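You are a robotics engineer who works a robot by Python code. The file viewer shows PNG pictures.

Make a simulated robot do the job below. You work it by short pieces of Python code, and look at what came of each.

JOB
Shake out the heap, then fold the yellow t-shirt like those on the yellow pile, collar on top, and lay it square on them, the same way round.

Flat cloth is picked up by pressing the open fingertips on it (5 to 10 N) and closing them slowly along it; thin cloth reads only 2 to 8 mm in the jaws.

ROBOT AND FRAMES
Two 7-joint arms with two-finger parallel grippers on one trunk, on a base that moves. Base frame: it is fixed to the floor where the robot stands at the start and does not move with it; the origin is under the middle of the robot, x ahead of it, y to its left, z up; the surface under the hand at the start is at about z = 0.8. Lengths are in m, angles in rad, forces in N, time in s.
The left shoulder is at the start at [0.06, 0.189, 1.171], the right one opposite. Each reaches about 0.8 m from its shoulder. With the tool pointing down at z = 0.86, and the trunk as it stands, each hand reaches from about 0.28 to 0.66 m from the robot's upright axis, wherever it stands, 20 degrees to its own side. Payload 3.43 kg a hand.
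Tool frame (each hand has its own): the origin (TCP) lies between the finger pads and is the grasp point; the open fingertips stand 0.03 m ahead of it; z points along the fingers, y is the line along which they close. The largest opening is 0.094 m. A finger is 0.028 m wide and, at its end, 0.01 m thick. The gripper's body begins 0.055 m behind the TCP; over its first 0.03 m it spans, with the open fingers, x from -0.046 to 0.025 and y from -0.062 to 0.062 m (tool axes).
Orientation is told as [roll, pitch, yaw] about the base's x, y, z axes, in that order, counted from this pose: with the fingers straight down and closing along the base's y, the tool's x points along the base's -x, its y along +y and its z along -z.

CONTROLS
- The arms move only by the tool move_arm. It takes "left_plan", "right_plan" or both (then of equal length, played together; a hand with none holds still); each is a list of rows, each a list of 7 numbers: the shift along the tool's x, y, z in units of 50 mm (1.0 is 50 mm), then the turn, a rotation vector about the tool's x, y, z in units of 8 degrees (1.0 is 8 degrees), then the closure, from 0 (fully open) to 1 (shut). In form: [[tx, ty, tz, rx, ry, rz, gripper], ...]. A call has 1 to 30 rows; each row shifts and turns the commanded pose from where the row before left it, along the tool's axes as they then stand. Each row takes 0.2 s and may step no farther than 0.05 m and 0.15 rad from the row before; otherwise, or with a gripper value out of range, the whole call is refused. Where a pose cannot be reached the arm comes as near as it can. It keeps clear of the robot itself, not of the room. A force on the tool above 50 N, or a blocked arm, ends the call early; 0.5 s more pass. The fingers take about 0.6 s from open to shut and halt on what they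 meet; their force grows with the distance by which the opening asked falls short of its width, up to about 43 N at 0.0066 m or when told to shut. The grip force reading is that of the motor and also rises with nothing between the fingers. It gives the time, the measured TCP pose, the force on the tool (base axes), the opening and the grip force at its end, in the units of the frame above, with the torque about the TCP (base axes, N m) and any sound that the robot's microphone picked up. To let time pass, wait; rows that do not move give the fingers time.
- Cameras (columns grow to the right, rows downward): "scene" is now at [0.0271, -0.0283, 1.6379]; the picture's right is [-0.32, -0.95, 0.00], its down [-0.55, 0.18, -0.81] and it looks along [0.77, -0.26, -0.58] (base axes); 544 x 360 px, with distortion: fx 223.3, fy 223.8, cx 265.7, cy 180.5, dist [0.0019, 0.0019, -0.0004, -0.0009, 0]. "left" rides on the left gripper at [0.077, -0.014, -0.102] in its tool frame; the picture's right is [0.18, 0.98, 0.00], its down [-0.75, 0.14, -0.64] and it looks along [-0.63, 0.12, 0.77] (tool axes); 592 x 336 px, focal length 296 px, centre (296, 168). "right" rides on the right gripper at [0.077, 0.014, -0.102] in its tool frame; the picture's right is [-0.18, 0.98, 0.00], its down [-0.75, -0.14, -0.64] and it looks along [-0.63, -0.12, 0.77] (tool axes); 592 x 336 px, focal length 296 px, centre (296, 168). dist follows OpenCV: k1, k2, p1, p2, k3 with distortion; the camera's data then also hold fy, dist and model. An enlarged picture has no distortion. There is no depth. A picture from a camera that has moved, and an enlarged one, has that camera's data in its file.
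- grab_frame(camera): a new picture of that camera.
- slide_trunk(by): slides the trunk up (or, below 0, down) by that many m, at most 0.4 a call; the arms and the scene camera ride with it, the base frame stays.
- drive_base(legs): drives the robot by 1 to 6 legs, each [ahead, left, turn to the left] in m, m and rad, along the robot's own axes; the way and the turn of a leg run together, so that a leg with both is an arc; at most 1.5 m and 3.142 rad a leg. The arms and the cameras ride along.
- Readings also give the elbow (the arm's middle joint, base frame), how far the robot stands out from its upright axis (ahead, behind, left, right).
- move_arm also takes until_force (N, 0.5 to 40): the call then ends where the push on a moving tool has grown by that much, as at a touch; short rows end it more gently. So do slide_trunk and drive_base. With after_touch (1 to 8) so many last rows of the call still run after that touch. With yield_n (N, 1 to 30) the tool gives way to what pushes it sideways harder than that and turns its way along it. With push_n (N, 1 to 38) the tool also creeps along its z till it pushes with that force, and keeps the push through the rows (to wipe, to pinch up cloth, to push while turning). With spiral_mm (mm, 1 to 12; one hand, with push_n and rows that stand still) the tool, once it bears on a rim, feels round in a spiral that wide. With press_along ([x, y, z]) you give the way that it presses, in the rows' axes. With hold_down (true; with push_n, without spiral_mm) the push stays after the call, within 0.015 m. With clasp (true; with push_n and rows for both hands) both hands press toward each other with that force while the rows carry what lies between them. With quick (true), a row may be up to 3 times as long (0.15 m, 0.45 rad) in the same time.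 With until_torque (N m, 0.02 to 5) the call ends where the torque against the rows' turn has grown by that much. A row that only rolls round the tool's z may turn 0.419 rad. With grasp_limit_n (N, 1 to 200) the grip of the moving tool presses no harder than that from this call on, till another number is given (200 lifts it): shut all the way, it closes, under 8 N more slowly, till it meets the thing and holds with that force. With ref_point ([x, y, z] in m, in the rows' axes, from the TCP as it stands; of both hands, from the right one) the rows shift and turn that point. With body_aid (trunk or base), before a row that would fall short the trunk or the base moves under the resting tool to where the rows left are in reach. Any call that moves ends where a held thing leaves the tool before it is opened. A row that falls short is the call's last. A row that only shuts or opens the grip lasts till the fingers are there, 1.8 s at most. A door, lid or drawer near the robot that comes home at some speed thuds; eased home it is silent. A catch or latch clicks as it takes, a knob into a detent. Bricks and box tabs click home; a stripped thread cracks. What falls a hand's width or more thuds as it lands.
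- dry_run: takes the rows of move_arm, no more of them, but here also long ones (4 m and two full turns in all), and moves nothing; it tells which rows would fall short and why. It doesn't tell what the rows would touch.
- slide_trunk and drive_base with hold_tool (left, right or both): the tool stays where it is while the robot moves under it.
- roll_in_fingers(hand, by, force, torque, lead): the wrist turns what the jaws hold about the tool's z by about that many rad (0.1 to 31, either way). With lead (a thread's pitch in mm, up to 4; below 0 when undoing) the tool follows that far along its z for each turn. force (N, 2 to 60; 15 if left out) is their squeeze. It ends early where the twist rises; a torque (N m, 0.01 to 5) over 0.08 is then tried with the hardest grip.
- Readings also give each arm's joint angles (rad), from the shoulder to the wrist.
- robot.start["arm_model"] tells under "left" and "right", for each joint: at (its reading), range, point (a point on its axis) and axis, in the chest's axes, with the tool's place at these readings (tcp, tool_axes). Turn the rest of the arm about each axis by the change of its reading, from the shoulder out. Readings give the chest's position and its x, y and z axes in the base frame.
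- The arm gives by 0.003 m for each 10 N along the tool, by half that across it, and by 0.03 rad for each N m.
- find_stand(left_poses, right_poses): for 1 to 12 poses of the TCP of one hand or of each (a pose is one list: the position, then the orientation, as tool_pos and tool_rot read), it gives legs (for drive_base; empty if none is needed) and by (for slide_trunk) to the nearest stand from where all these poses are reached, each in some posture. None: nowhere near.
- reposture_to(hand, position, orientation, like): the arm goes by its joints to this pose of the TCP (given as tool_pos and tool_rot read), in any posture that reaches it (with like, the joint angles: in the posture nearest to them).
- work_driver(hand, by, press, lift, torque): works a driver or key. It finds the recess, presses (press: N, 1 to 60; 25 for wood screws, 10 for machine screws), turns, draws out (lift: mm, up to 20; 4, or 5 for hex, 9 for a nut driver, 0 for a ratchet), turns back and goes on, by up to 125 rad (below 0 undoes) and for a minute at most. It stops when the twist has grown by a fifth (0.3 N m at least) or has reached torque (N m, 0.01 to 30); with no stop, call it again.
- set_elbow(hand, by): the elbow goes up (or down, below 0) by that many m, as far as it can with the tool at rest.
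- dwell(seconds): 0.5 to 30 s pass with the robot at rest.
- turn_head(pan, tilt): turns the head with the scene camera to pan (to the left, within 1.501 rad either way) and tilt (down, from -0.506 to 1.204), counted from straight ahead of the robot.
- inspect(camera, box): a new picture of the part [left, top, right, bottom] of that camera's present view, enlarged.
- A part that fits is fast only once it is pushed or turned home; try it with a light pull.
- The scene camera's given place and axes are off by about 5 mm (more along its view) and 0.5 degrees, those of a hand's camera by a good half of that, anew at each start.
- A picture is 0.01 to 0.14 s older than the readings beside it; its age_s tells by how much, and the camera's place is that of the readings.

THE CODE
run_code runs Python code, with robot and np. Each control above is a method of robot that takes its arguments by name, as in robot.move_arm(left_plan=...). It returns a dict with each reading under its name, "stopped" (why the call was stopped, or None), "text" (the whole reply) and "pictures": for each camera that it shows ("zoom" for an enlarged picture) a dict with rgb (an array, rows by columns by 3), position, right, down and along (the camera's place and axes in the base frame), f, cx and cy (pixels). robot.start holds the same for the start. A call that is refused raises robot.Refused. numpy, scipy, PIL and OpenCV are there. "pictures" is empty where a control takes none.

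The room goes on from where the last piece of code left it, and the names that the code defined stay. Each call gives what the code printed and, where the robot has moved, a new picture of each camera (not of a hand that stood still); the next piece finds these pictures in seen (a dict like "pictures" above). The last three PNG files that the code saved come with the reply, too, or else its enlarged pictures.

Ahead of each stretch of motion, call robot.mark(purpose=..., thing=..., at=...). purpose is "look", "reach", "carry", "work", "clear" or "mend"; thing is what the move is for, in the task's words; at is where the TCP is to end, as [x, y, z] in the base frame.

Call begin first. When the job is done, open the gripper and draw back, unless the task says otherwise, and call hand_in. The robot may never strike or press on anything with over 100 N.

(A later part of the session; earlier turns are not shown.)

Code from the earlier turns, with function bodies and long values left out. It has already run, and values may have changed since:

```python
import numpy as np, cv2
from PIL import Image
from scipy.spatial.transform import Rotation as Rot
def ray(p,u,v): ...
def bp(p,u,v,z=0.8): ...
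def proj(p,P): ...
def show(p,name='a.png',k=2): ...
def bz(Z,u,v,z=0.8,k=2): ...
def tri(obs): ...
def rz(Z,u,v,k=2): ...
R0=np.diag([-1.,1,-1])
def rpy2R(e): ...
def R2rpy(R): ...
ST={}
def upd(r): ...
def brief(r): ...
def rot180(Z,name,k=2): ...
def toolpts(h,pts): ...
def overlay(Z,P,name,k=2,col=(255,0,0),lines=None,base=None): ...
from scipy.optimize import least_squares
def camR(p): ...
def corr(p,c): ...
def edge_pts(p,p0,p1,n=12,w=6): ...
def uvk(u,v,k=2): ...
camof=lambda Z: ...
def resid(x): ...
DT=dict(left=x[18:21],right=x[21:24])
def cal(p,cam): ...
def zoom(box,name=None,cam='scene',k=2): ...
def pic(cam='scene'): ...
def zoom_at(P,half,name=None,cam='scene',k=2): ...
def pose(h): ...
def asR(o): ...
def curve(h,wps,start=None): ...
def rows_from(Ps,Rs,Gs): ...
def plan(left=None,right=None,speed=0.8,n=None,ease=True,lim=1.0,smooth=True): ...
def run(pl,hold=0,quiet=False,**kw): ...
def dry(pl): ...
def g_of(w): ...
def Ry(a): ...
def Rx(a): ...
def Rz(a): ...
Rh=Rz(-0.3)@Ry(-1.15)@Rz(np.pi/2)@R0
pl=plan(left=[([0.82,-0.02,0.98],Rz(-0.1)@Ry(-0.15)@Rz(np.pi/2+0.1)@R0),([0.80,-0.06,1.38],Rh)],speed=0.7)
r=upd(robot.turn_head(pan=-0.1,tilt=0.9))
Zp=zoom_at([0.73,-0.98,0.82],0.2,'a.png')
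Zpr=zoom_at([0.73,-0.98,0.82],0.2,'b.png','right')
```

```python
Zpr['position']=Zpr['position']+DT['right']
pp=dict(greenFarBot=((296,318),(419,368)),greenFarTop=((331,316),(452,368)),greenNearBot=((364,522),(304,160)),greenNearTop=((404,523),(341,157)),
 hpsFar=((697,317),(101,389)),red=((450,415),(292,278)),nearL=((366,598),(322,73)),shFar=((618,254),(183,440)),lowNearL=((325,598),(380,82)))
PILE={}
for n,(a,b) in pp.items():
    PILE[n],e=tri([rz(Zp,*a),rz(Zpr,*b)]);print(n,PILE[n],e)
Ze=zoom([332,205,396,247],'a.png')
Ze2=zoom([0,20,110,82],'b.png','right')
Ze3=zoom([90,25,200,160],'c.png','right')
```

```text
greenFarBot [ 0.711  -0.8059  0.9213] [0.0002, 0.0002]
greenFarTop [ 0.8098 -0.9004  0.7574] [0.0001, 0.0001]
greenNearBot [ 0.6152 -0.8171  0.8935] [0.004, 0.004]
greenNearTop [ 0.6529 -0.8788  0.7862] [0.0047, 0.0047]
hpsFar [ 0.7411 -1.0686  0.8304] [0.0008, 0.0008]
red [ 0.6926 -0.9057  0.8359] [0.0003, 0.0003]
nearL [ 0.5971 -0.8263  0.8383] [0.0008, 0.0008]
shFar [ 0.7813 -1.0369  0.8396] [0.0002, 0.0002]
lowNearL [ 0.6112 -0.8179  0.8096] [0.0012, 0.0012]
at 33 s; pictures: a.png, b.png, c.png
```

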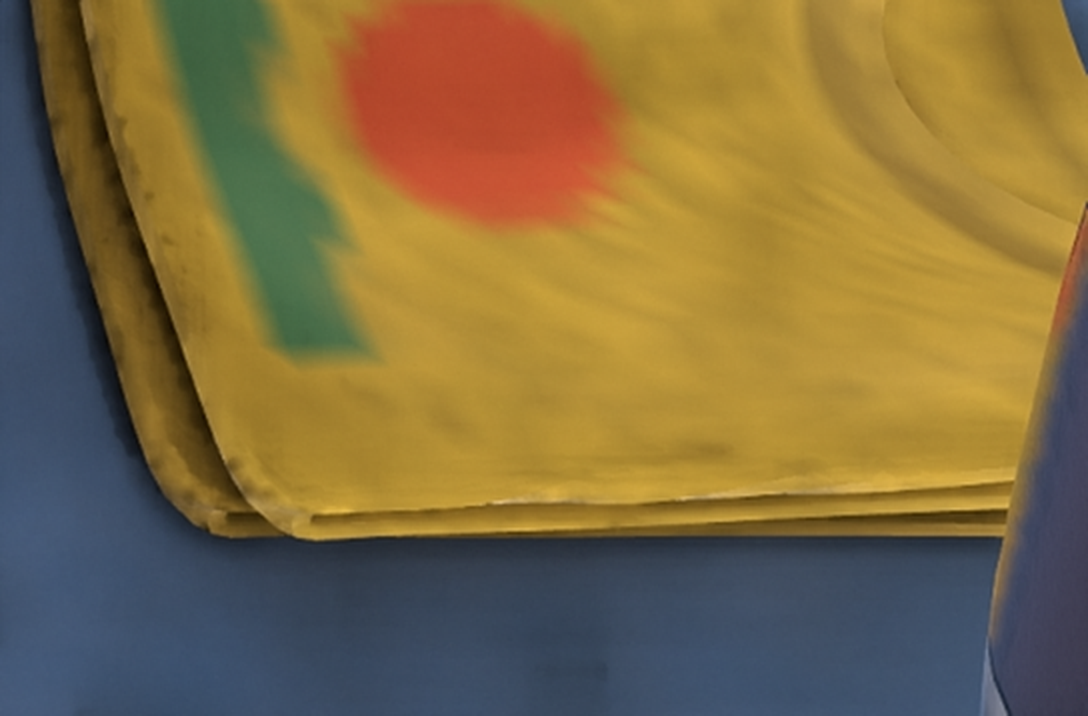

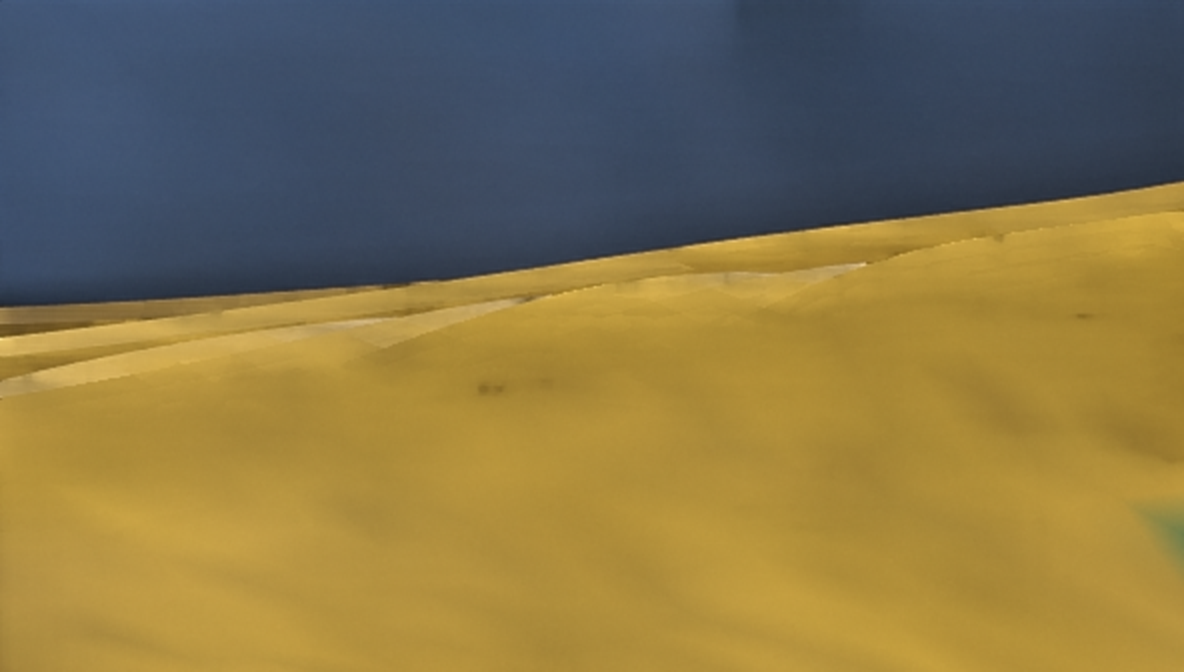

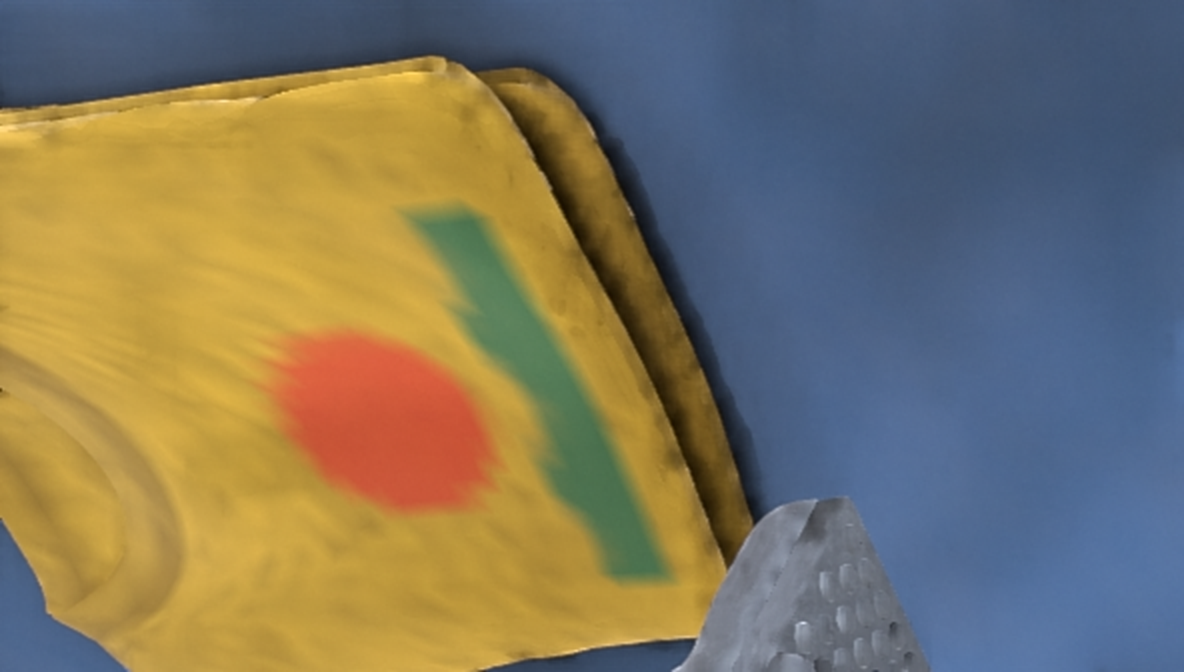

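```python
def ortho(Z,xr,yr,z=0.803,res=0.001,grid=0.05,name=None,pts=None):
    # picture up = +x, left = +y
    xs=np.arange(xr[1],xr[0],-res);ys=np.arange(yr[1],yr[0],-res)
    X,Y=np.meshgrid(xs,ys,indexing='ij');P=np.stack([X.ravel(),Y.ravel(),np.full(X.size,z)],1)
    out=np.zeros(X.shape+(3,),np.uint8)
    for q in (Z if isinstance(Z,list) else [Z]):
        uv=proj(q,P).astype(np.float32);H,W=q['rgb'].shape[:2]
        ok=((uv[:,0]>=0)&(uv[:,0]<=W-1)&(uv[:,1]>=0)&(uv[:,1]<=H-1)&((P-q['position'])@q['along']>0)).reshape(X.shape)
        im=cv2.remap(np.ascontiguousarray(q['rgb']),uv[:,0].reshape(X.shape),uv[:,1].reshape(X.shape),cv2.INTER_CUBIC,borderMode=cv2.BORDER_REPLICATE)
        out[ok]=im[ok]
    im=out.copy()
    if grid:
        for gx in np.arange(np.ceil(xr[0]/grid)*grid,xr[1],grid):
            v=int(round((xr[1]-gx)/res));cv2.line(im,(0,v),(12,v),(255,255,255),1);cv2.putText(im,'%.2f'%gx,(14,v+4),0,0.4,(255,255,255),1,cv2.LINE_AA)
            for gy in np.arange(np.ceil(yr[0]/grid)*grid,yr[1],grid):
                u=int(round((yr[1]-gy)/res));cv2.drawMarker(im,(u,v),(255,255,255),cv2.MARKER_CROSS,5,1)
        for gy in np.arange(np.ceil(yr[0]/grid)*grid,yr[1],grid):
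            u=int(round((yr[1]-gy)/res));cv2.putText(im,'%.2f'%gy,(u-18,12),0,0.4,(255,255,255),1,cv2.LINE_AA)
    if pts is not None:
        for q in pts: cv2.circle(im,(int(round((yr[1]-q[1])/res)),int(round((xr[1]-q[0])/res))),3,(255,0,255),-1)
    if name: Image.fromarray(im).save(name)
    return im
a=ortho(Zp,(0.55,0.85),(-1.12,-0.78),0.836,0.0006);b=ortho(Zpr,(0.55,0.85),(-1.12,-0.78),0.836,0.0006)
Image.fromarray(np.hstack([a,b])).save('a.png')
Zh=zoom_at([0.80,-0.46,1.24],0.16,'b.png')
Zl=zoom([330,40,592,300],'c.png','left')
```

```text
at 33 s; pictures: a.png, b.png, c.png
```

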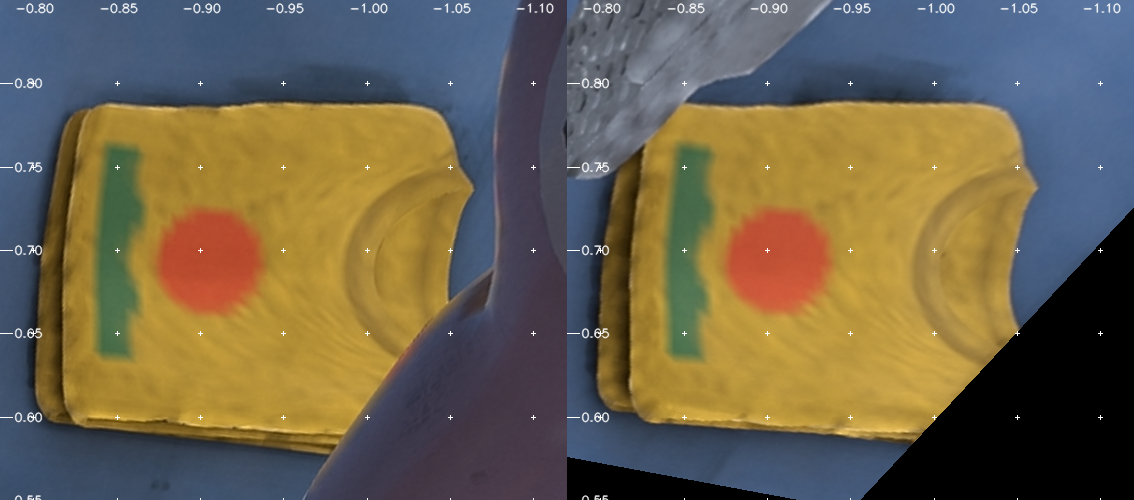

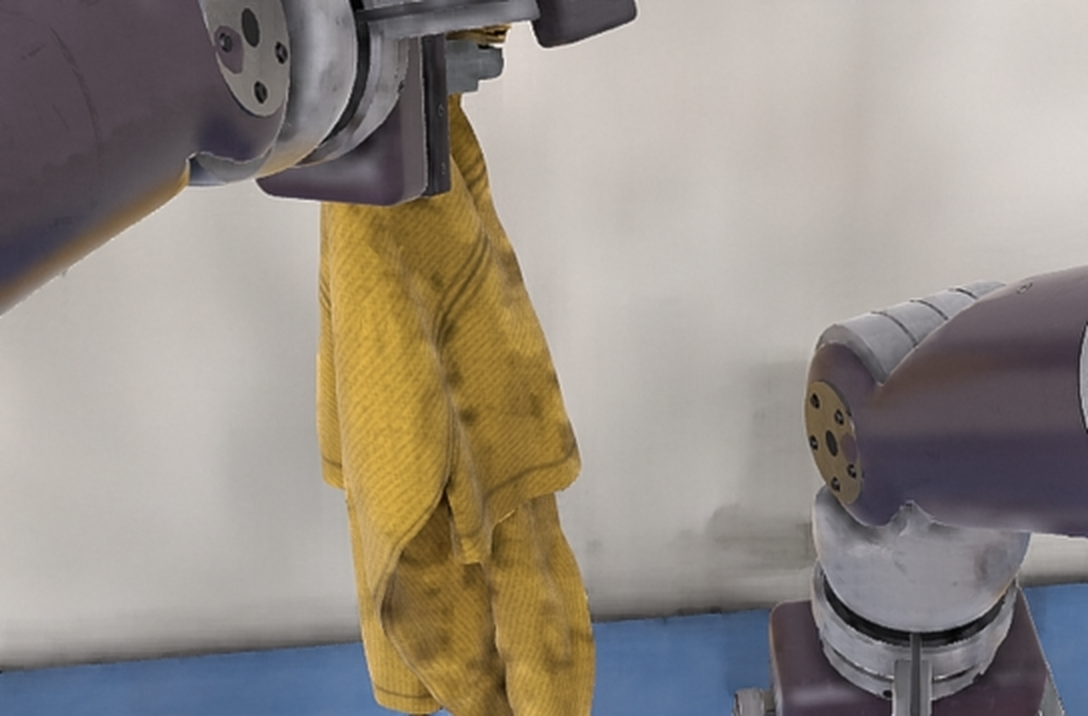

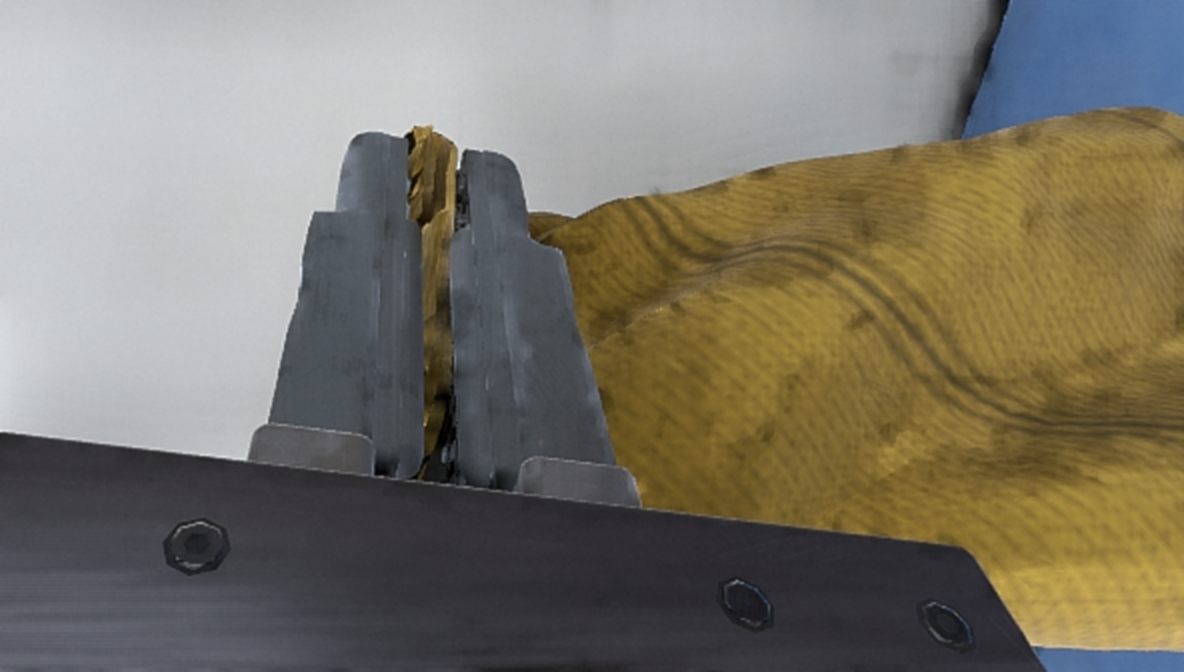

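```python
AM=robot.start['arm_model']
def fk(h,q,allpts=False):
    m=AM[h];T=np.eye(4);pts=[]
    for i in range(7):
        a=np.array(m['axis'][i]);a=a/np.linalg.norm(a);p=np.array(m['point'][i]);R=Rot.from_rotvec(a*(q[i]-m['at'][i])).as_matrix()
        pts.append(T[:3,:3]@p+T[:3,3])
        M=np.eye(4);M[:3,:3]=R;M[:3,3]=p-R@p;T=T@M
    p=T[:3,:3]@np.array(m['tcp'])+T[:3,3];R=T[:3,:3]@np.array(m['tool_axes']).T
    return (p,R,np.array(pts+[p])) if allpts else (p,R)
def chest():
    return np.array(ST['chest position']),np.array(ST['chest axes']).T
def ik(h,p,R,q0=None,ch=None,wreg=0.003):
    c,C=ch or chest();p=C.T@(np.array(p)-c);R=C.T@R
    rg=np.array(AM[h]['range']);lo,hi=rg[:,0]+0.025,rg[:,1]-0.025
    q0=np.clip(np.array(ST[h+'_joint angles'] if q0 is None else q0,float),lo+1e-4,hi-1e-4)
    def f(q):
        a,B=fk(h,q);return np.r_[a-p,0.2*Rot.from_matrix(B@R.T).as_rotvec(),wreg*(q-q0)]
    s_=least_squares(f,q0,bounds=(lo,hi));return s_.x,np.linalg.norm(s_.fun[:3]),np.linalg.norm(s_.fun[3:6])/0.2
c,C=chest()
for h in('left','right'):
    a,B=fk(h,ST[h+'_joint angles']);print(h,c+C@a,ST[h+'_tool_pos'],ST[h+'_joint angles'])
Zl['position']=Zl['position']+DT['left']
print(tri([rz(Zh,490,205),rz(Zl,645,196)]),tri([rz(Zh,484,250),rz(Zl,800,246)]),tri([rz(Zh,437,345),rz(Zl,1030,420)]))
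Zr=zoom([440,120,592,336],'a.png','right');Zr['position']=Zr['position']+DT['right']
def frame(z,x):
    z=np.array(z,float);z/=np.linalg.norm(z);x=np.array(x,float);x-=z*(x@z);x/=np.linalg.norm(x);return np.stack([x,np.cross(z,x),z],1)
for yaw in (50,60,70,80,90):
    a=np.radians(yaw);Rg=frame([np.cos(a),np.sin(a),0],[0,0,-1])
    for q0 in ([0,0.3,0.3,1.2,1.5,0.9,-1.5],[0,0.3,0.3,1.2,-1.5,0.9,1.5],[0,0.3,0.3,1.2,1.5,-1.2,-1.5],[0,0.3,0.3,1.2,-1.5,-1.2,1.5]):
        q,e1,e2=ik('right',[0.80,-0.47,1.29],Rg,q0)
        if e1<0.003 and e2<0.02: print(yaw,q)
```

```text
left [ 0.8006 -0.4427  1.3803] [0.8016, -0.4423, 1.3797] [-0.274, -0.105, 0.19, 1.684, 0.101, 0.227, 1.464]
right [ 0.6085 -0.5862  1.1464] [0.6093, -0.5858, 1.1456] [-0.33, -0.003, 0.134, 2.068, 0.003, 0.935, 0.326]
(array([ 0.8502, -0.4414,  1.288 ]), [0.0028, 0.0028]) (array([ 0.795 , -0.4435,  1.2989]), [0.0001, 0.0001]) (array([ 0.752 , -0.4235,  1.2854]), [0.0007, 0.0007])
50 [-0.1625 -0.1069  0.786   1.5589  2.19    0.9349 -2.4476]
50 [-0.1627 -0.1816  0.923   1.455  -0.9771 -0.9107  0.7368]
50 [-0.1634  0.1894  0.2412  1.9254 -0.8837 -1.0065  0.5779]
50 [-0.1623 -0.0478  0.6782  1.637  -0.9342 -0.9526  0.6647]
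60 [-0.0956 -0.0186  0.773   1.4455 -1.1771 -1.0847  0.843 ]
60 [-0.096   0.2664  0.2262  1.822  -1.1225 -1.1319  0.7244]
60 [-0.0953  0.0561  0.6291  1.5524 -1.1592 -1.1002  0.804 ]
70 [-0.0508  0.1403  0.6468  1.3883 -1.3378 -1.2473  0.9282]
70 [-0.0506  0.1774  0.5714  1.4445 -1.3321 -1.2522  0.9098]
80 [-0.0258  0.298   0.536   1.2928 -1.4663 -1.4036  1.0061]
80 [-0.0257  0.312   0.5061  1.3152 -1.4653 -1.4048  0.9996]
90 [-0.0175  0.4597  0.4309  1.1663 -1.5645 -1.558   1.0847]
90 [-0.0175  0.4608  0.4292  1.1671 -1.5646 -1.5586  1.0844]
at 33 s; pictures: a.png
```

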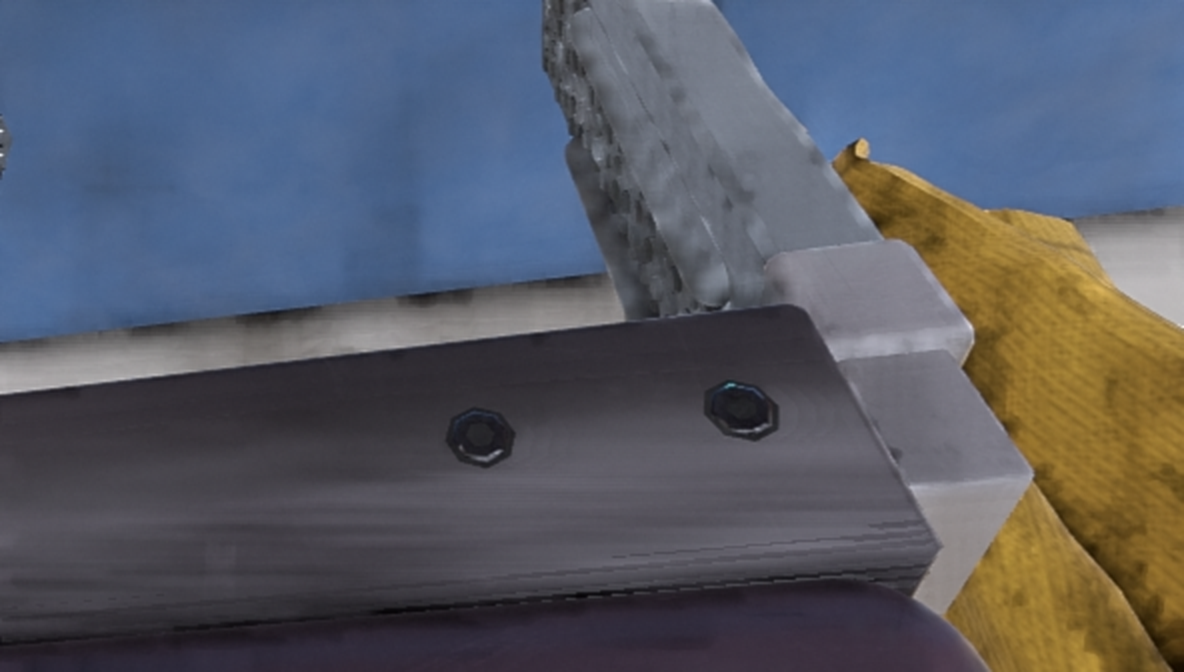

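```python
a=np.radians(72);Rg=frame([np.cos(a),np.sin(a),0],[0,0,-1]);pg=np.array([0.765,-0.60,1.28])
q,e1,e2=ik('right',pg,Rg,[-0.1,0.1,0.4,1.6,-1.3,-1.2,0.9]);print(q,e1,e2,R2rpy(Rg))
q0=np.array(ST['right_joint angles']);c,C=chest()
for u in np.linspace(0,1,6):
    p_,R_=fk('right',q0+u*(q-q0));print(c+C@p_,R_[:,2])
qR=q
```

```text
solution.py:74: UserWarning: Gimbal lock detected. Setting third angle to zero since it is not possible to uniquely determine all angles.
[ 0.2918  0.2158  0.4609  1.5943 -1.5588 -1.5564  0.8705] 1.954062855846467e-05 0.00011604234899485702 [ 1.2566 -1.5708  0.    ]
[ 0.6085 -0.5862  1.1464] [ 0.0071  0.005  -1.    ]
[ 0.7402 -0.6242  1.1635] [ 0.5007 -0.027  -0.8653]
[ 0.8308 -0.6351  1.2116] [ 0.8157  0.1026 -0.5694]
[ 0.8637 -0.6189  1.2566] [ 0.8776  0.3897 -0.2792]
[ 0.8376 -0.5975  1.2782] [ 0.6854  0.722  -0.0951]
[ 0.765 -0.6    1.28 ] [0.3055 0.9522 0.0003]
at 33 s; pictures: none, as the robot has not moved
```

```python
import warnings;warnings.filterwarnings('ignore')
a=np.radians(72);Rg=frame([np.cos(a),np.sin(a),-0.15],[0,0,-1]);pg=np.array([0.775,-0.595,1.285])
q,e1,e2=ik('right',pg,Rg,qR);print(q,e1,e2)
robot.mark(purpose='reach',thing='near shoulder of the yellow t-shirt',at=[0.82,-0.45,1.28])
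r=upd(robot.reposture_to(hand='right',position=pg.tolist(),orientation=R2rpy(Rg).tolist(),like=q.tolist()));brief(r);print(r['right_joint angles'])
def hz(box,name,cam,k=2):
    z=zoom(box,name,cam,k);z['position']=z['position']+DT[cam];return z
Zr=hz([130,0,462,250],'a.png','right')
Zh=zoom_at([0.80,-0.46,1.24],0.16,'b.png')
```

```text
[ 0.2667  0.2125  0.4007  1.542  -1.6716 -1.4527  0.9955] 6.3779297639668085e-06 6.953941644453573e-05
left pos [0.8019, -0.4428, 1.3797] rot [-1.147, 0.002, 1.269] F [0.9, 1.4, 0.2] w 0.0087 gf 19.9
right pos [0.7754, -0.595, 1.2851] rot [-0.011, -1.424, 1.267] F [0.2, 0.1, 0.4] w 0.0939 gf 0.0
t 36.0 stopped None base [0.2711, -0.4909, -0.003] chest [0.271, -0.4925, 1.1667]
[0.267, 0.255, 0.297, 1.611, -1.669, -1.452, 0.986]
at 36 s; pictures: scene, right, a.png, b.png
```

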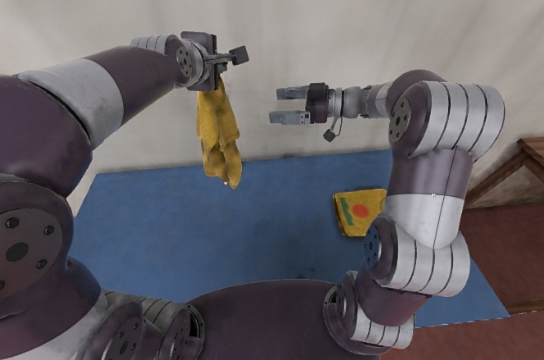

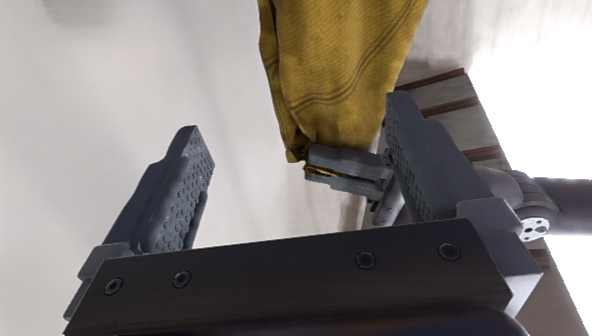

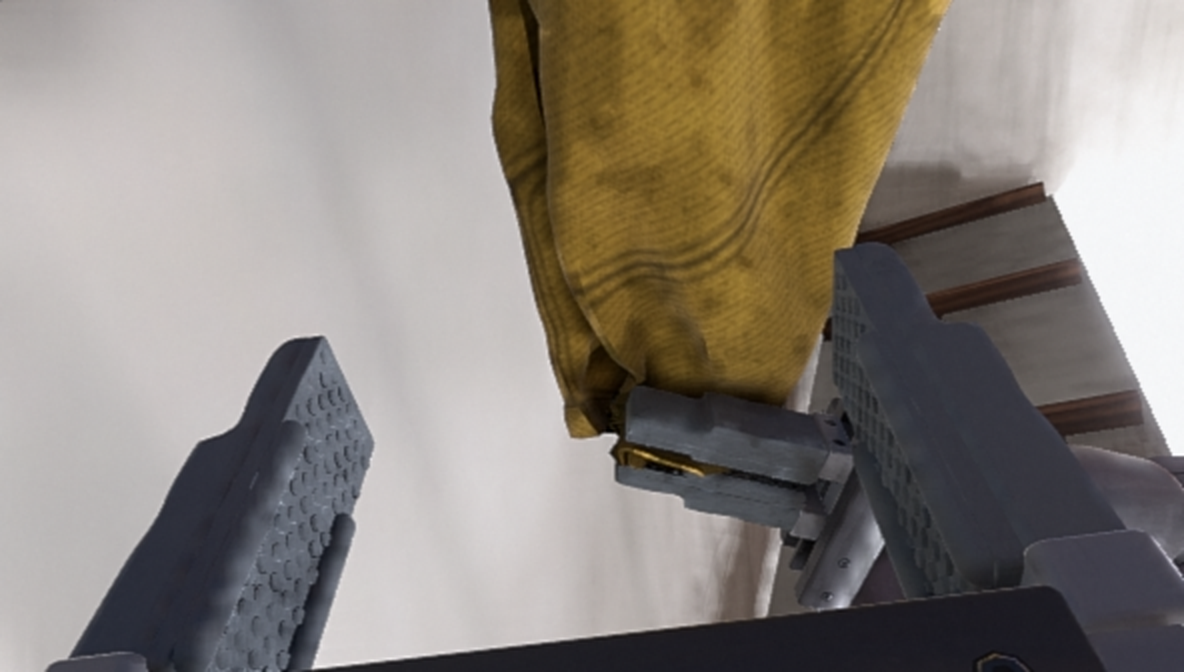

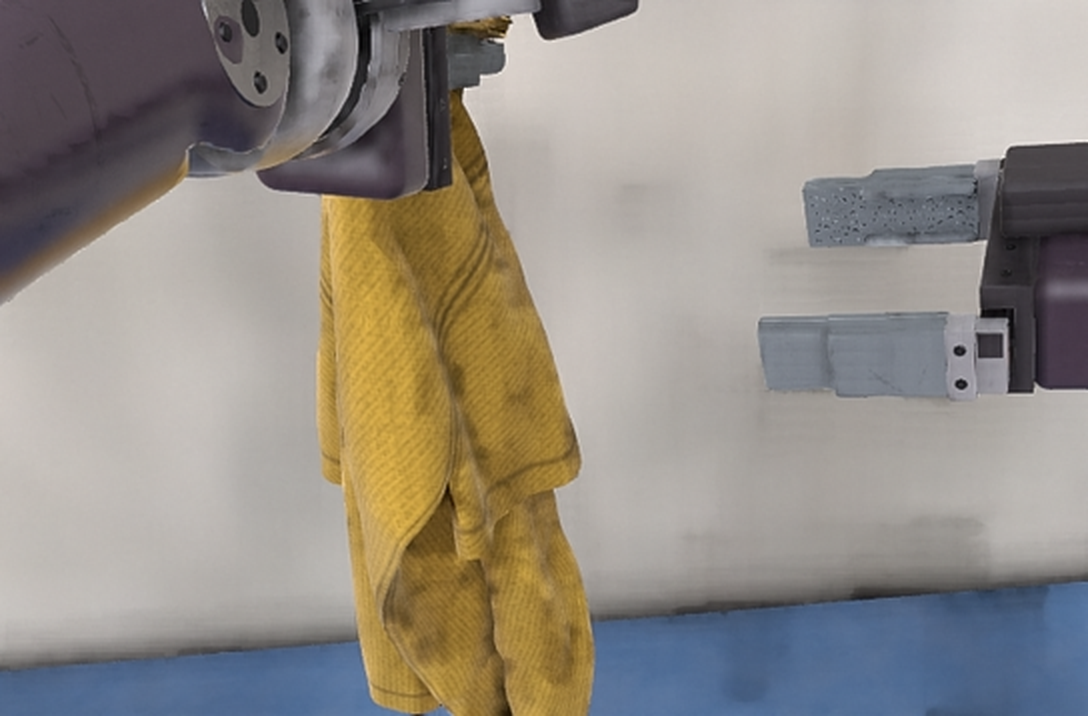

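```python
Zr2=hz([230,40,350,175],'a.png','right')
Zl=hz([300,60,500,200],'b.png','left')
Zh2=zoom_at([0.82,-0.44,1.30],0.06,'c.png')
```

```text
at 36 s; pictures: a.png, b.png, c.png
```

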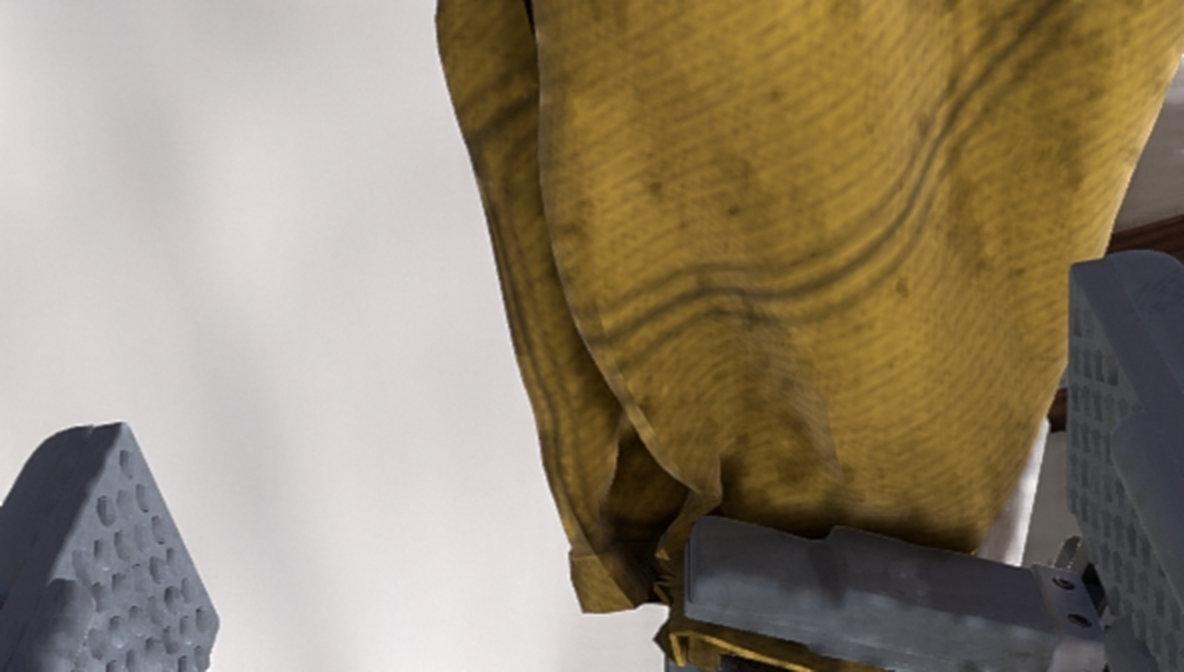

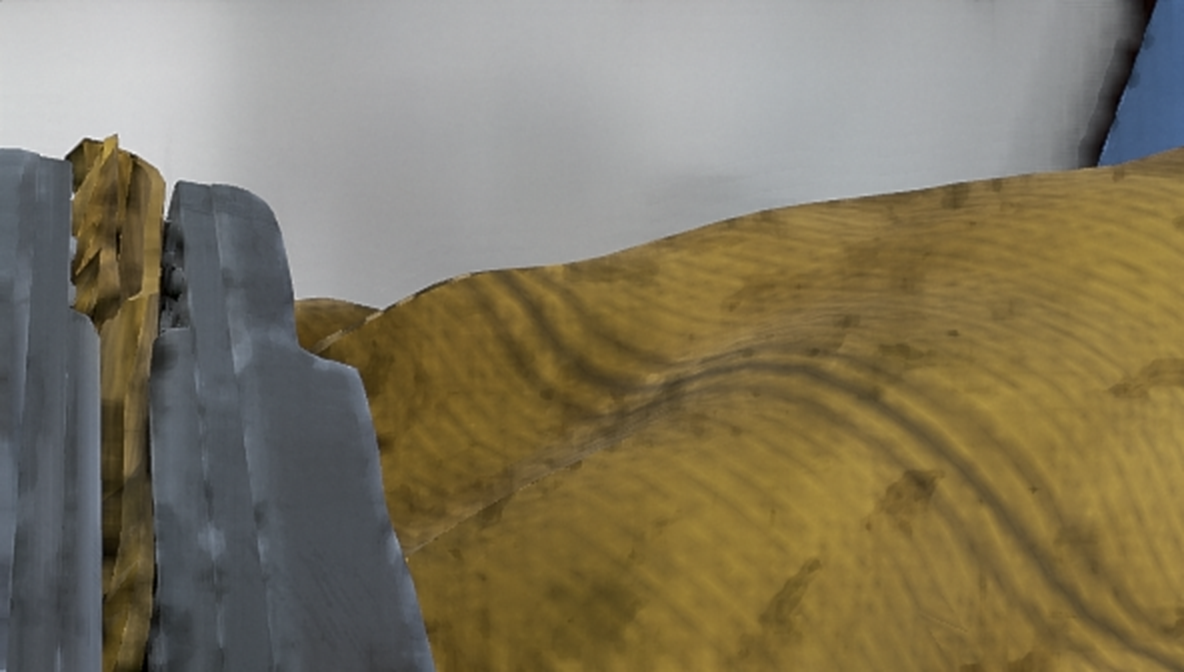

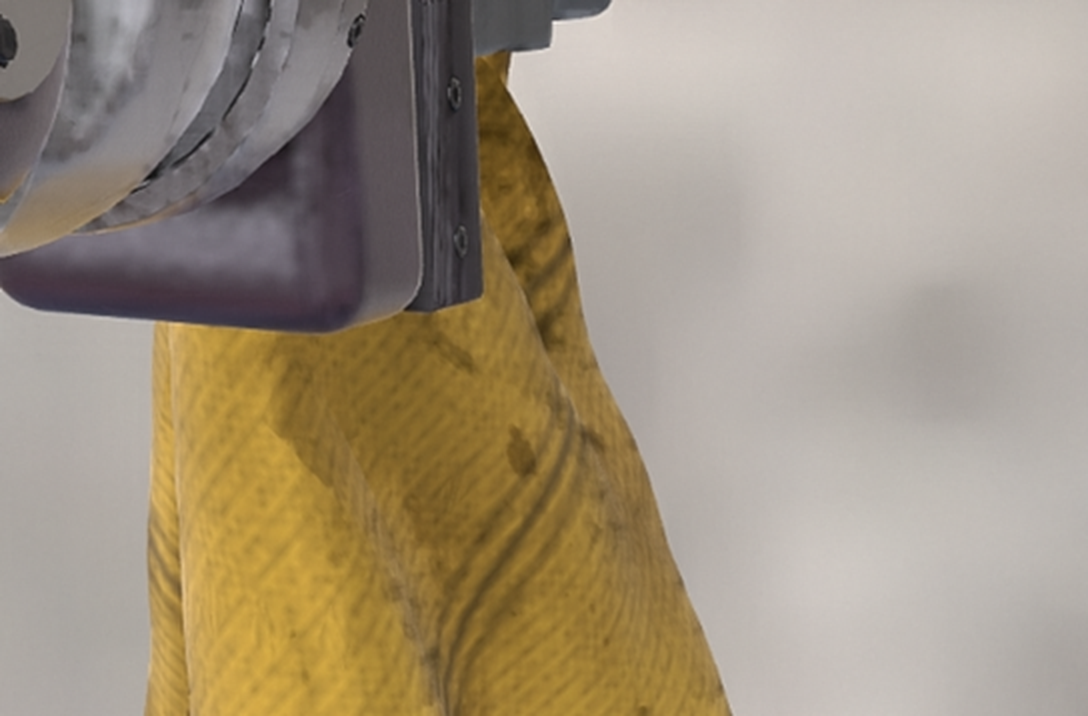

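```python
print('tipA',tri([rz(Zr2,590,345),rz(Zl,505,272),rz(Zh2,570,240)]))
print('bend',tri([rz(Zr2,730,288),rz(Zl,700,375),rz(Zh2,555,360)]))
def epi(Za,uva,Zb,poly,k=2):
    # best point on polyline in Zb for ray of Za
    poly=np.array(poly,float);best=None
    for a,b in zip(poly[:-1],poly[1:]):
        for t in np.linspace(0,1,40):
            P,e=tri([rz(Za,*uva),rz(Zb,*(a+t*(b-a)))])
            if best is None or e[0]<best[1][0]: best=(P,e,a+t*(b-a))
    return best
seamH=[(570,240),(540,320),(570,400),(555,470),(480,570),(445,640),(445,715)]
for uv in [(650,315),(730,288),(820,285),(890,225),(940,120),(1030,25)]:
    print(uv,epi(Zr2,uv,Zh2,seamH))
ridgeH=[(505,85),(545,160),(570,240),(595,360),(640,470),(680,590),(725,715)]
for uv in [(700,490),(650,440),(590,345),(555,250),(540,150),(535,20)]:
    print('ridge',uv,epi(Zr2,uv,Zh2,ridgeH))
for y in (-0.44,-0.42,-0.40,-0.38):
    for uv in ((590,590),(470,140)):
        o,d=rz(Zr2,*uv);print('B',uv,o+d*(y-o[1])/d[1],end='   ')
    print()
```

```text
tipA (array([ 0.8345, -0.4476,  1.3132]), [0.006, 0.0054, 0.0009])
bend (array([ 0.807 , -0.443 ,  1.3071]), [0.0046, 0.0054, 0.0009])
(650, 315) (array([ 0.8272, -0.4454,  1.3131]), [0.0, 0.0], array([561.5385, 262.5641]))
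(730, 288) (array([ 0.8117, -0.4422,  1.3099]), [0.0001, 0.0001], array([544.6154, 332.3077]))
(820, 285) (array([ 0.7934, -0.4461,  1.309 ]), [0.0001, 0.0001], array([569.2308, 397.9487]))
(890, 225) (array([ 0.7812, -0.4401,  1.3008]), [0.0, 0.0], array([539.6154, 490.5128]))
(940, 120) (array([ 0.7737, -0.4258,  1.2869]), [0.0, 0.0], array([464.7436, 600.5128]))
(1030, 25) (array([ 0.759 , -0.4206,  1.2747]), [0.0011, 0.0011], array([445., 715.]))
ridge (700, 490) (array([ 0.8219, -0.4437,  1.3486]), [0.0029, 0.0029], array([505.,  85.]))
ridge (650, 440) (array([ 0.8333, -0.4411,  1.3407]), [0.0006, 0.0006], array([505.,  85.]))
ridge (590, 345) (array([ 0.8411, -0.4449,  1.3188]), [0.0, 0.0], array([553.3333, 186.6667]))
ridge (555, 250) (array([ 0.8438, -0.4461,  1.299 ]), [0.0, 0.0], array([580.2564, 289.2308]))
ridge (540, 150) (array([ 0.8417, -0.4482,  1.2799]), [0.0, 0.0], array([610.    , 396.6667]))
ridge (535, 20) (array([ 0.8354, -0.4536,  1.2572]), [0.0001, 0.0001], array([659.4872, 528.4615]))
B (590, 590) [ 0.8551 -0.44    1.3784]   B (470, 140) [ 0.8595 -0.44    1.2787]   
B (590, 590) [ 0.8652 -0.42    1.3907]   B (470, 140) [ 0.87   -0.42    1.2833]   
B (590, 590) [ 0.8753 -0.4     1.403 ]   B (470, 140) [ 0.8804 -0.4     1.2879]   
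B (590, 590) [ 0.8854 -0.38    1.4154]   B (470, 140) [ 0.8909 -0.38    1.2925]
at 36 s; pictures: none, as the robot has not moved
```

```python
pL,RL=pose('left');pLg=np.array([0.765,-0.435,1.385]);RLg=Rz(np.radians(-80))@RL
c,C=chest();q0=np.array(ST['left_joint angles'])
for qi in ([0.1,0.1,0.3,1.4,1.5,-1.6,0.5],[0.1,-0.1,0.2,1.6,1.5,-1.6,0.5],[0.1,0.1,0.3,1.4,1.5,-1.6,2.5]):
    q,e1,e2=ik('left',pLg,RLg,qi);print(q,e1,e2)
q,e1,e2=ik('left',pLg,RLg,[0.1,-0.1,0.2,1.6,1.5,-1.6,0.5]);qL=q
for u in np.linspace(0,1,7):
    p_,R_=fk('left',q0+u*(q-q0));print(c+C@p_,R_[:,2],R_[:,1])
d=dry(plan(left=[(pLg,RLg)]))
```

```text
[-0.386   0.8563 -0.4288  0.5397  2.8373 -1.9821  2.977 ] 0.01316271664998339 1.4417020480343892
[-0.386   0.8562 -0.4288  0.5398  2.8373 -1.9821  2.977 ] 0.013160474416055239 1.4417025878502012
[-0.3907  0.4744  0.3578  0.102   2.8373 -1.9821  2.977 ] 0.009937999393669685 1.4418022556129528
[ 0.8011 -0.4433  1.3812] [ 0.8726 -0.2685 -0.4081] [-0.3907  0.1179 -0.913 ]
[ 0.8532 -0.4485  1.5099] [ 0.9741 -0.2184  0.0593] [-0.0973 -0.6407 -0.7616]
[ 0.8717 -0.3922  1.592 ] [0.9377 0.1296 0.3223] [ 0.1582 -0.9853 -0.0642]
[ 0.8687 -0.3253  1.5919] [0.8254 0.5242 0.2096] [ 0.2731 -0.6957  0.6644]
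[ 0.8546 -0.303   1.5249] [ 0.6907  0.6944 -0.2018] [ 0.2965 -0.0174  0.9549]
[ 0.8262 -0.3457  1.4417] [ 0.5194  0.5386 -0.6635] [0.3156 0.6006 0.7346]
[ 0.7729 -0.4252  1.3889] [ 0.259   0.1917 -0.9467] [0.3538 0.8932 0.2776]
13 rows: left hand would fall short: row 7, 8, 9, 10, 11, 12, 13 (row 7: joint 6 at its end (1 is at the shoulder); short by 0.003 m and 0.122 rad; the last pose is in reach with the trunk moved by 0.05 m; with body_aid the robot looks for a place from which the rows are in reach)
at 36 s; pictures: scene
```

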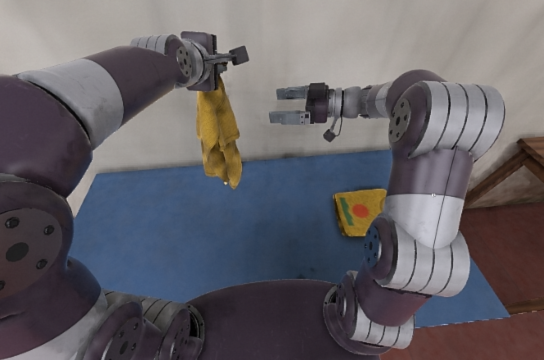

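```python
def ikall(h,p,R,ch=None,n=25,seed=0):
    rs=np.random.RandomState(seed);rg=np.array(AM[h]['range']);out=[]
    for i in range(n):
        qi=np.r_[0,0.3,0.4,1.4,rs.uniform(-2.7,2.7),rs.uniform(-1.8,0.9),rs.uniform(-2.8,2.8)]
        q,e1,e2=ik(h,p,R,qi,ch,wreg=0.001)
        if e1<0.002 and e2<0.02 and not any(np.abs(q[4:]-o[4:]).max()<0.5 for o in out): out.append(q)
    return out
sols=ikall('left',pLg,RLg)
for q in sols:
    print(q)
    for u in np.linspace(0,1,7):
        p_,R_=fk('left',q0+u*(q-q0));print('   ',c+C@p_,R_[:,2],R_[:,1])
```

```text
[ 0.123   0.3501  0.7209  0.2224 -1.9319 -1.9037 -2.977 ]
    [ 0.8011 -0.4433  1.3812] [ 0.8726 -0.2685 -0.4081] [-0.3907  0.1179 -0.913 ]
    [ 0.8633 -0.4251  1.4788] [ 0.9719 -0.2351  0.0089] [ 0.2117  0.8576 -0.4688]
    [ 0.8769 -0.4369  1.5572] [ 0.8548 -0.3771  0.3565] [0.1295 0.8203 0.5572]
    [ 0.8576 -0.4675  1.5849] [ 0.6035 -0.6364  0.4804] [-0.5383  0.1194  0.8343]
    [ 0.8259 -0.4921  1.5523] [ 0.3236 -0.8864  0.3311] [-0.9453 -0.3184  0.0715]
    [ 0.7949 -0.485   1.4749] [ 0.0837 -0.9963 -0.018 ] [-0.6465 -0.0406 -0.7618]
    [ 0.765 -0.435  1.385] [-0.1124 -0.9047 -0.411 ] [ 0.0499  0.408  -0.9116]
at 36 s; pictures: none, as the robot has not moved
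```

```python
def Lori(head,down,roll=0):
    return Rz(np.radians(head))@Ry(-np.radians(90-down))@Rz(np.pi/2+np.radians(roll))@R0
def sim(h,rows,q0=None,ch=None,start=None):
    p,R=start or pose(h);q=np.array(ST[h+'_joint angles'] if q0 is None else q0);out=[]
    for row in rows:
        p=p+R@np.array(row[:3])*0.05;R=R@Rot.from_rotvec(np.array(row[3:6])*np.radians(8)).as_matrix()
        q,e1,e2=ik(h,p,R,q,ch);out.append(np.r_[q,e1,e2])
    return np.array(out)
for head,down,roll in ((-90,10,0),(-90,10,15),(-90,10,-15),(-90,0,0),(-85,20,0),(-90,0,15),(-90,0,-15)):
    q,e1,e2=ik('left',pLg,Lori(head,down,roll),[0.1,0.1,0.5,1.2,-1.6,-1.5,2.6]);print(head,down,roll,q,round(e1,4),round(e2,3))
```

```text
-90 10 0 [ 0.1667  0.2733  0.3811  1.0595 -1.7677 -1.7042  2.9706] 0.0 0.0
-90 10 15 [ 0.1759  0.5076 -0.2063  1.5814 -1.7268 -1.6612  2.977 ] 0.0144 0.114
-90 10 -15 [ 0.1667  0.2629  0.407   1.0385 -1.767  -1.7053  2.7143] 0.0 0.0
-90 0 0 [ 0.1736  0.2591  0.4429  1.1227 -1.6131 -1.7349  2.8838] 0.0 0.0
-85 20 0 [ 0.1531  0.4517 -0.1714  1.4259 -1.9121 -1.5778  2.977 ] 0.0025 0.021
-90 0 15 [ 0.1751  0.5431 -0.1982  1.603  -1.6028 -1.7227  2.977 ] 0.0076 0.058
-90 0 -15 [ 0.1736  0.2472  0.4717  1.0994 -1.6121 -1.7352  2.6285] 0.0 0.0
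at 36 s; pictures: none, as the robot has not moved
```

```python
def Rside(head,down=8.5):
    a=np.radians(head);d=np.radians(down);return frame([np.cos(a)*np.cos(d),np.sin(a)*np.cos(d),-np.sin(d)],[0,0,-1])
pl=plan(left=[([0.80,-0.44,1.385],Lori(-20,-6,0)),([0.785,-0.435,1.385],Lori(-52,-4,-7)),([0.765,-0.43,1.385],Lori(-90,5,-14))],
        right=[([0.772,-0.60,1.288],Rside(78)),([0.77,-0.595,1.292],Rside(84)),([0.768,-0.585,1.297],Rside(90))],speed=0.75)
print(sim('left',pl['left_plan']))
d=dry(pl)
```

```text
[[-0.2679 -0.1071  0.1724  1.7309  0.2297  0.1464  1.3341  0.0001  0.0007]
 [-0.2642 -0.2892  0.5005  1.5978  0.9803  0.0506  0.5828  0.001   0.0116]
 [-0.2531 -0.1808  0.2837  1.8345 -0.2904 -0.2313  1.848   0.0003  0.0042]
 [-0.24   -0.1978  0.337   1.8702 -0.2331 -0.4141  1.785   0.      0.0001]
 [-0.2315 -0.201   0.3893  1.8962 -0.1972 -0.6     1.744   0.      0.0001]
 [-0.1703 -0.1824  0.3826  1.9059 -0.4113 -0.6858  1.9052  0.      0.0002]
 [-0.0946 -0.1508  0.3526  1.9045 -0.6651 -0.7656  2.0894  0.      0.0002]
 [-0.0257 -0.1144  0.328   1.8876 -0.8706 -0.8648  2.2263  0.      0.0002]
 [ 0.0343 -0.0726  0.3076  1.8554 -1.0364 -0.9729  2.3256  0.      0.0001]
 [ 0.084  -0.0242  0.2893  1.8089 -1.1723 -1.0831  2.3987  0.      0.0001]
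 [ 0.1227  0.03    0.2699  1.7497 -1.2887 -1.1882  2.4532  0.      0.0001]
 [ 0.1514  0.0883  0.2489  1.6813 -1.3894 -1.2896  2.4962  0.      0.0001]
 [ 0.1712  0.1504  0.2262  1.6054 -1.4767 -1.3886  2.5321  0.      0.0001]
 [ 0.1829  0.216   0.2011  1.5231 -1.5525 -1.4855  2.5638  0.      0.0001]
 [ 0.1875  0.2848  0.1735  1.4349 -1.6181 -1.581   2.5933  0.      0.0001]
 [ 0.1859  0.3569  0.143   1.3412 -1.6744 -1.6756  2.6222  0.      0.0001]
 [ 0.183   0.3943  0.1267  1.2921 -1.6992 -1.7228  2.637   0.      0.    ]]
17 rows: left hand would fall short: row 5, 11, 12, 13, 14, 15, 16, 17 (row 5: joint 2, 5 at its end (1 is at the shoulder); short by 0.002 m and 0.052 rad; another posture of the arm reaches the last pose; with body_aid the robot looks for a place from which the rows are in reach)
at 36 s; pictures: scene
```

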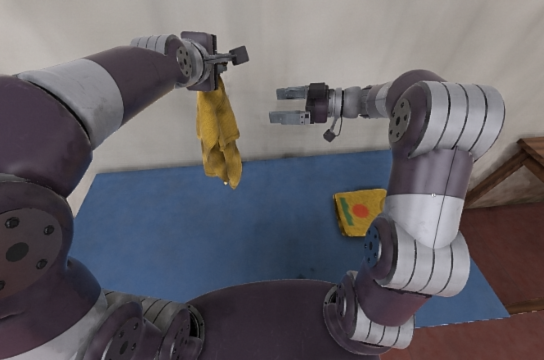

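```python
pLg=np.array([0.765,-0.43,1.385]);RLg=Lori(-90,5,-14)
q,e1,e2=ik('left',pLg,RLg,[0.18,0.35,0.15,1.35,-1.7,-1.72,2.64]);print(q,e1,e2);qL=q
q0=np.array(ST['left_joint angles'])
for u in np.linspace(0,1,9):
    p_,R_=fk('left',q0+u*(q-q0));print('   ',c+C@p_,R_[:,2],R_[:,1])
```

```text
[ 0.183   0.3924  0.1307  1.2895 -1.6991 -1.7229  2.6374] 4.617568909397491e-06 2.3554375890630876e-05
    [ 0.8011 -0.4433  1.3812] [ 0.8726 -0.2685 -0.4081] [-0.3907  0.1179 -0.913 ]
    [ 0.8412 -0.4192  1.4233] [ 0.9598 -0.213  -0.1826] [-0.1596  0.1207 -0.9798]
    [ 0.8645 -0.4107  1.4635] [ 0.9688 -0.2446  0.0391] [ 0.0753  0.1401 -0.9873]
    [ 0.8727 -0.4163  1.4928] [ 0.9098 -0.3568  0.2123] [ 0.2791  0.1471 -0.9489]
    [ 0.8684 -0.4309  1.5043] [ 0.7957 -0.5237  0.3044] [ 0.4255  0.1256 -0.8962]
    [ 0.8537 -0.4469  1.4956] [ 0.639  -0.7072  0.3024] [ 0.4979  0.0807 -0.8635]
    [ 0.8307 -0.4559  1.4684] [ 0.4497 -0.8669  0.2152] [ 0.4891  0.0373 -0.8714]
    [ 0.8006 -0.4515  1.4287] [ 0.2354 -0.9693  0.0716] [ 0.4005  0.0296 -0.9158]
    [ 0.765 -0.43   1.385] [ 0.004  -0.9962 -0.0867] [ 0.2429  0.0851 -0.9663]
at 36 s; pictures: none, as the robot has not moved
```

```python
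robot.mark(purpose='work',thing='turn the hanging t-shirt so its shoulder faces the right hand',at=pLg.tolist())
r=upd(robot.reposture_to(hand='left',position=pLg.tolist(),orientation=R2rpy(RLg).tolist(),like=qL.tolist()));brief(r);print(r['left_joint angles'])
```

```text
Traceback (most recent call last):
  File "code35", line 3, in <module>
    r=upd(robot.reposture_to(hand='left',position=pLg.tolist(),orientation=R2rpy(RLg).tolist(),like=qL.tolist()));brief(r);print(r['left_joint angles'])
          ~~~~~~~~~~~~~~~~~~^^^^^^^^^^^^^^^^^^^^^^^^^^^^^^^^^^^^^^^^^^^^^^^^^^^^^^^^^^^^^^^^^^^^^^^^^^^^^^^^^^^^
Refused: it found no way there; nothing moved
at 36 s; pictures: scene
```

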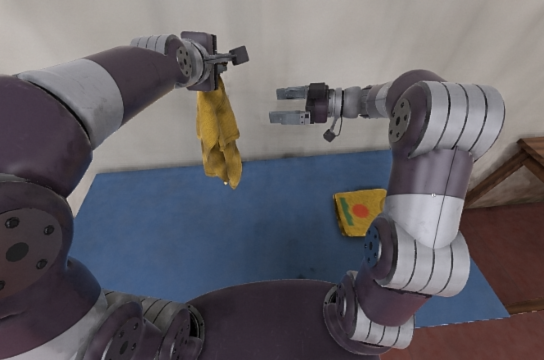

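```python
Zr=hz([200,0,420,190],'a.png','right')
Zh=zoom_at([0.77,-0.45,1.22],0.2,'b.png')
Zh2=zoom_at([0.77,-0.46,1.32],0.07,'c.png')
```

```text
at 36 s; pictures: a.png, b.png, c.png
```

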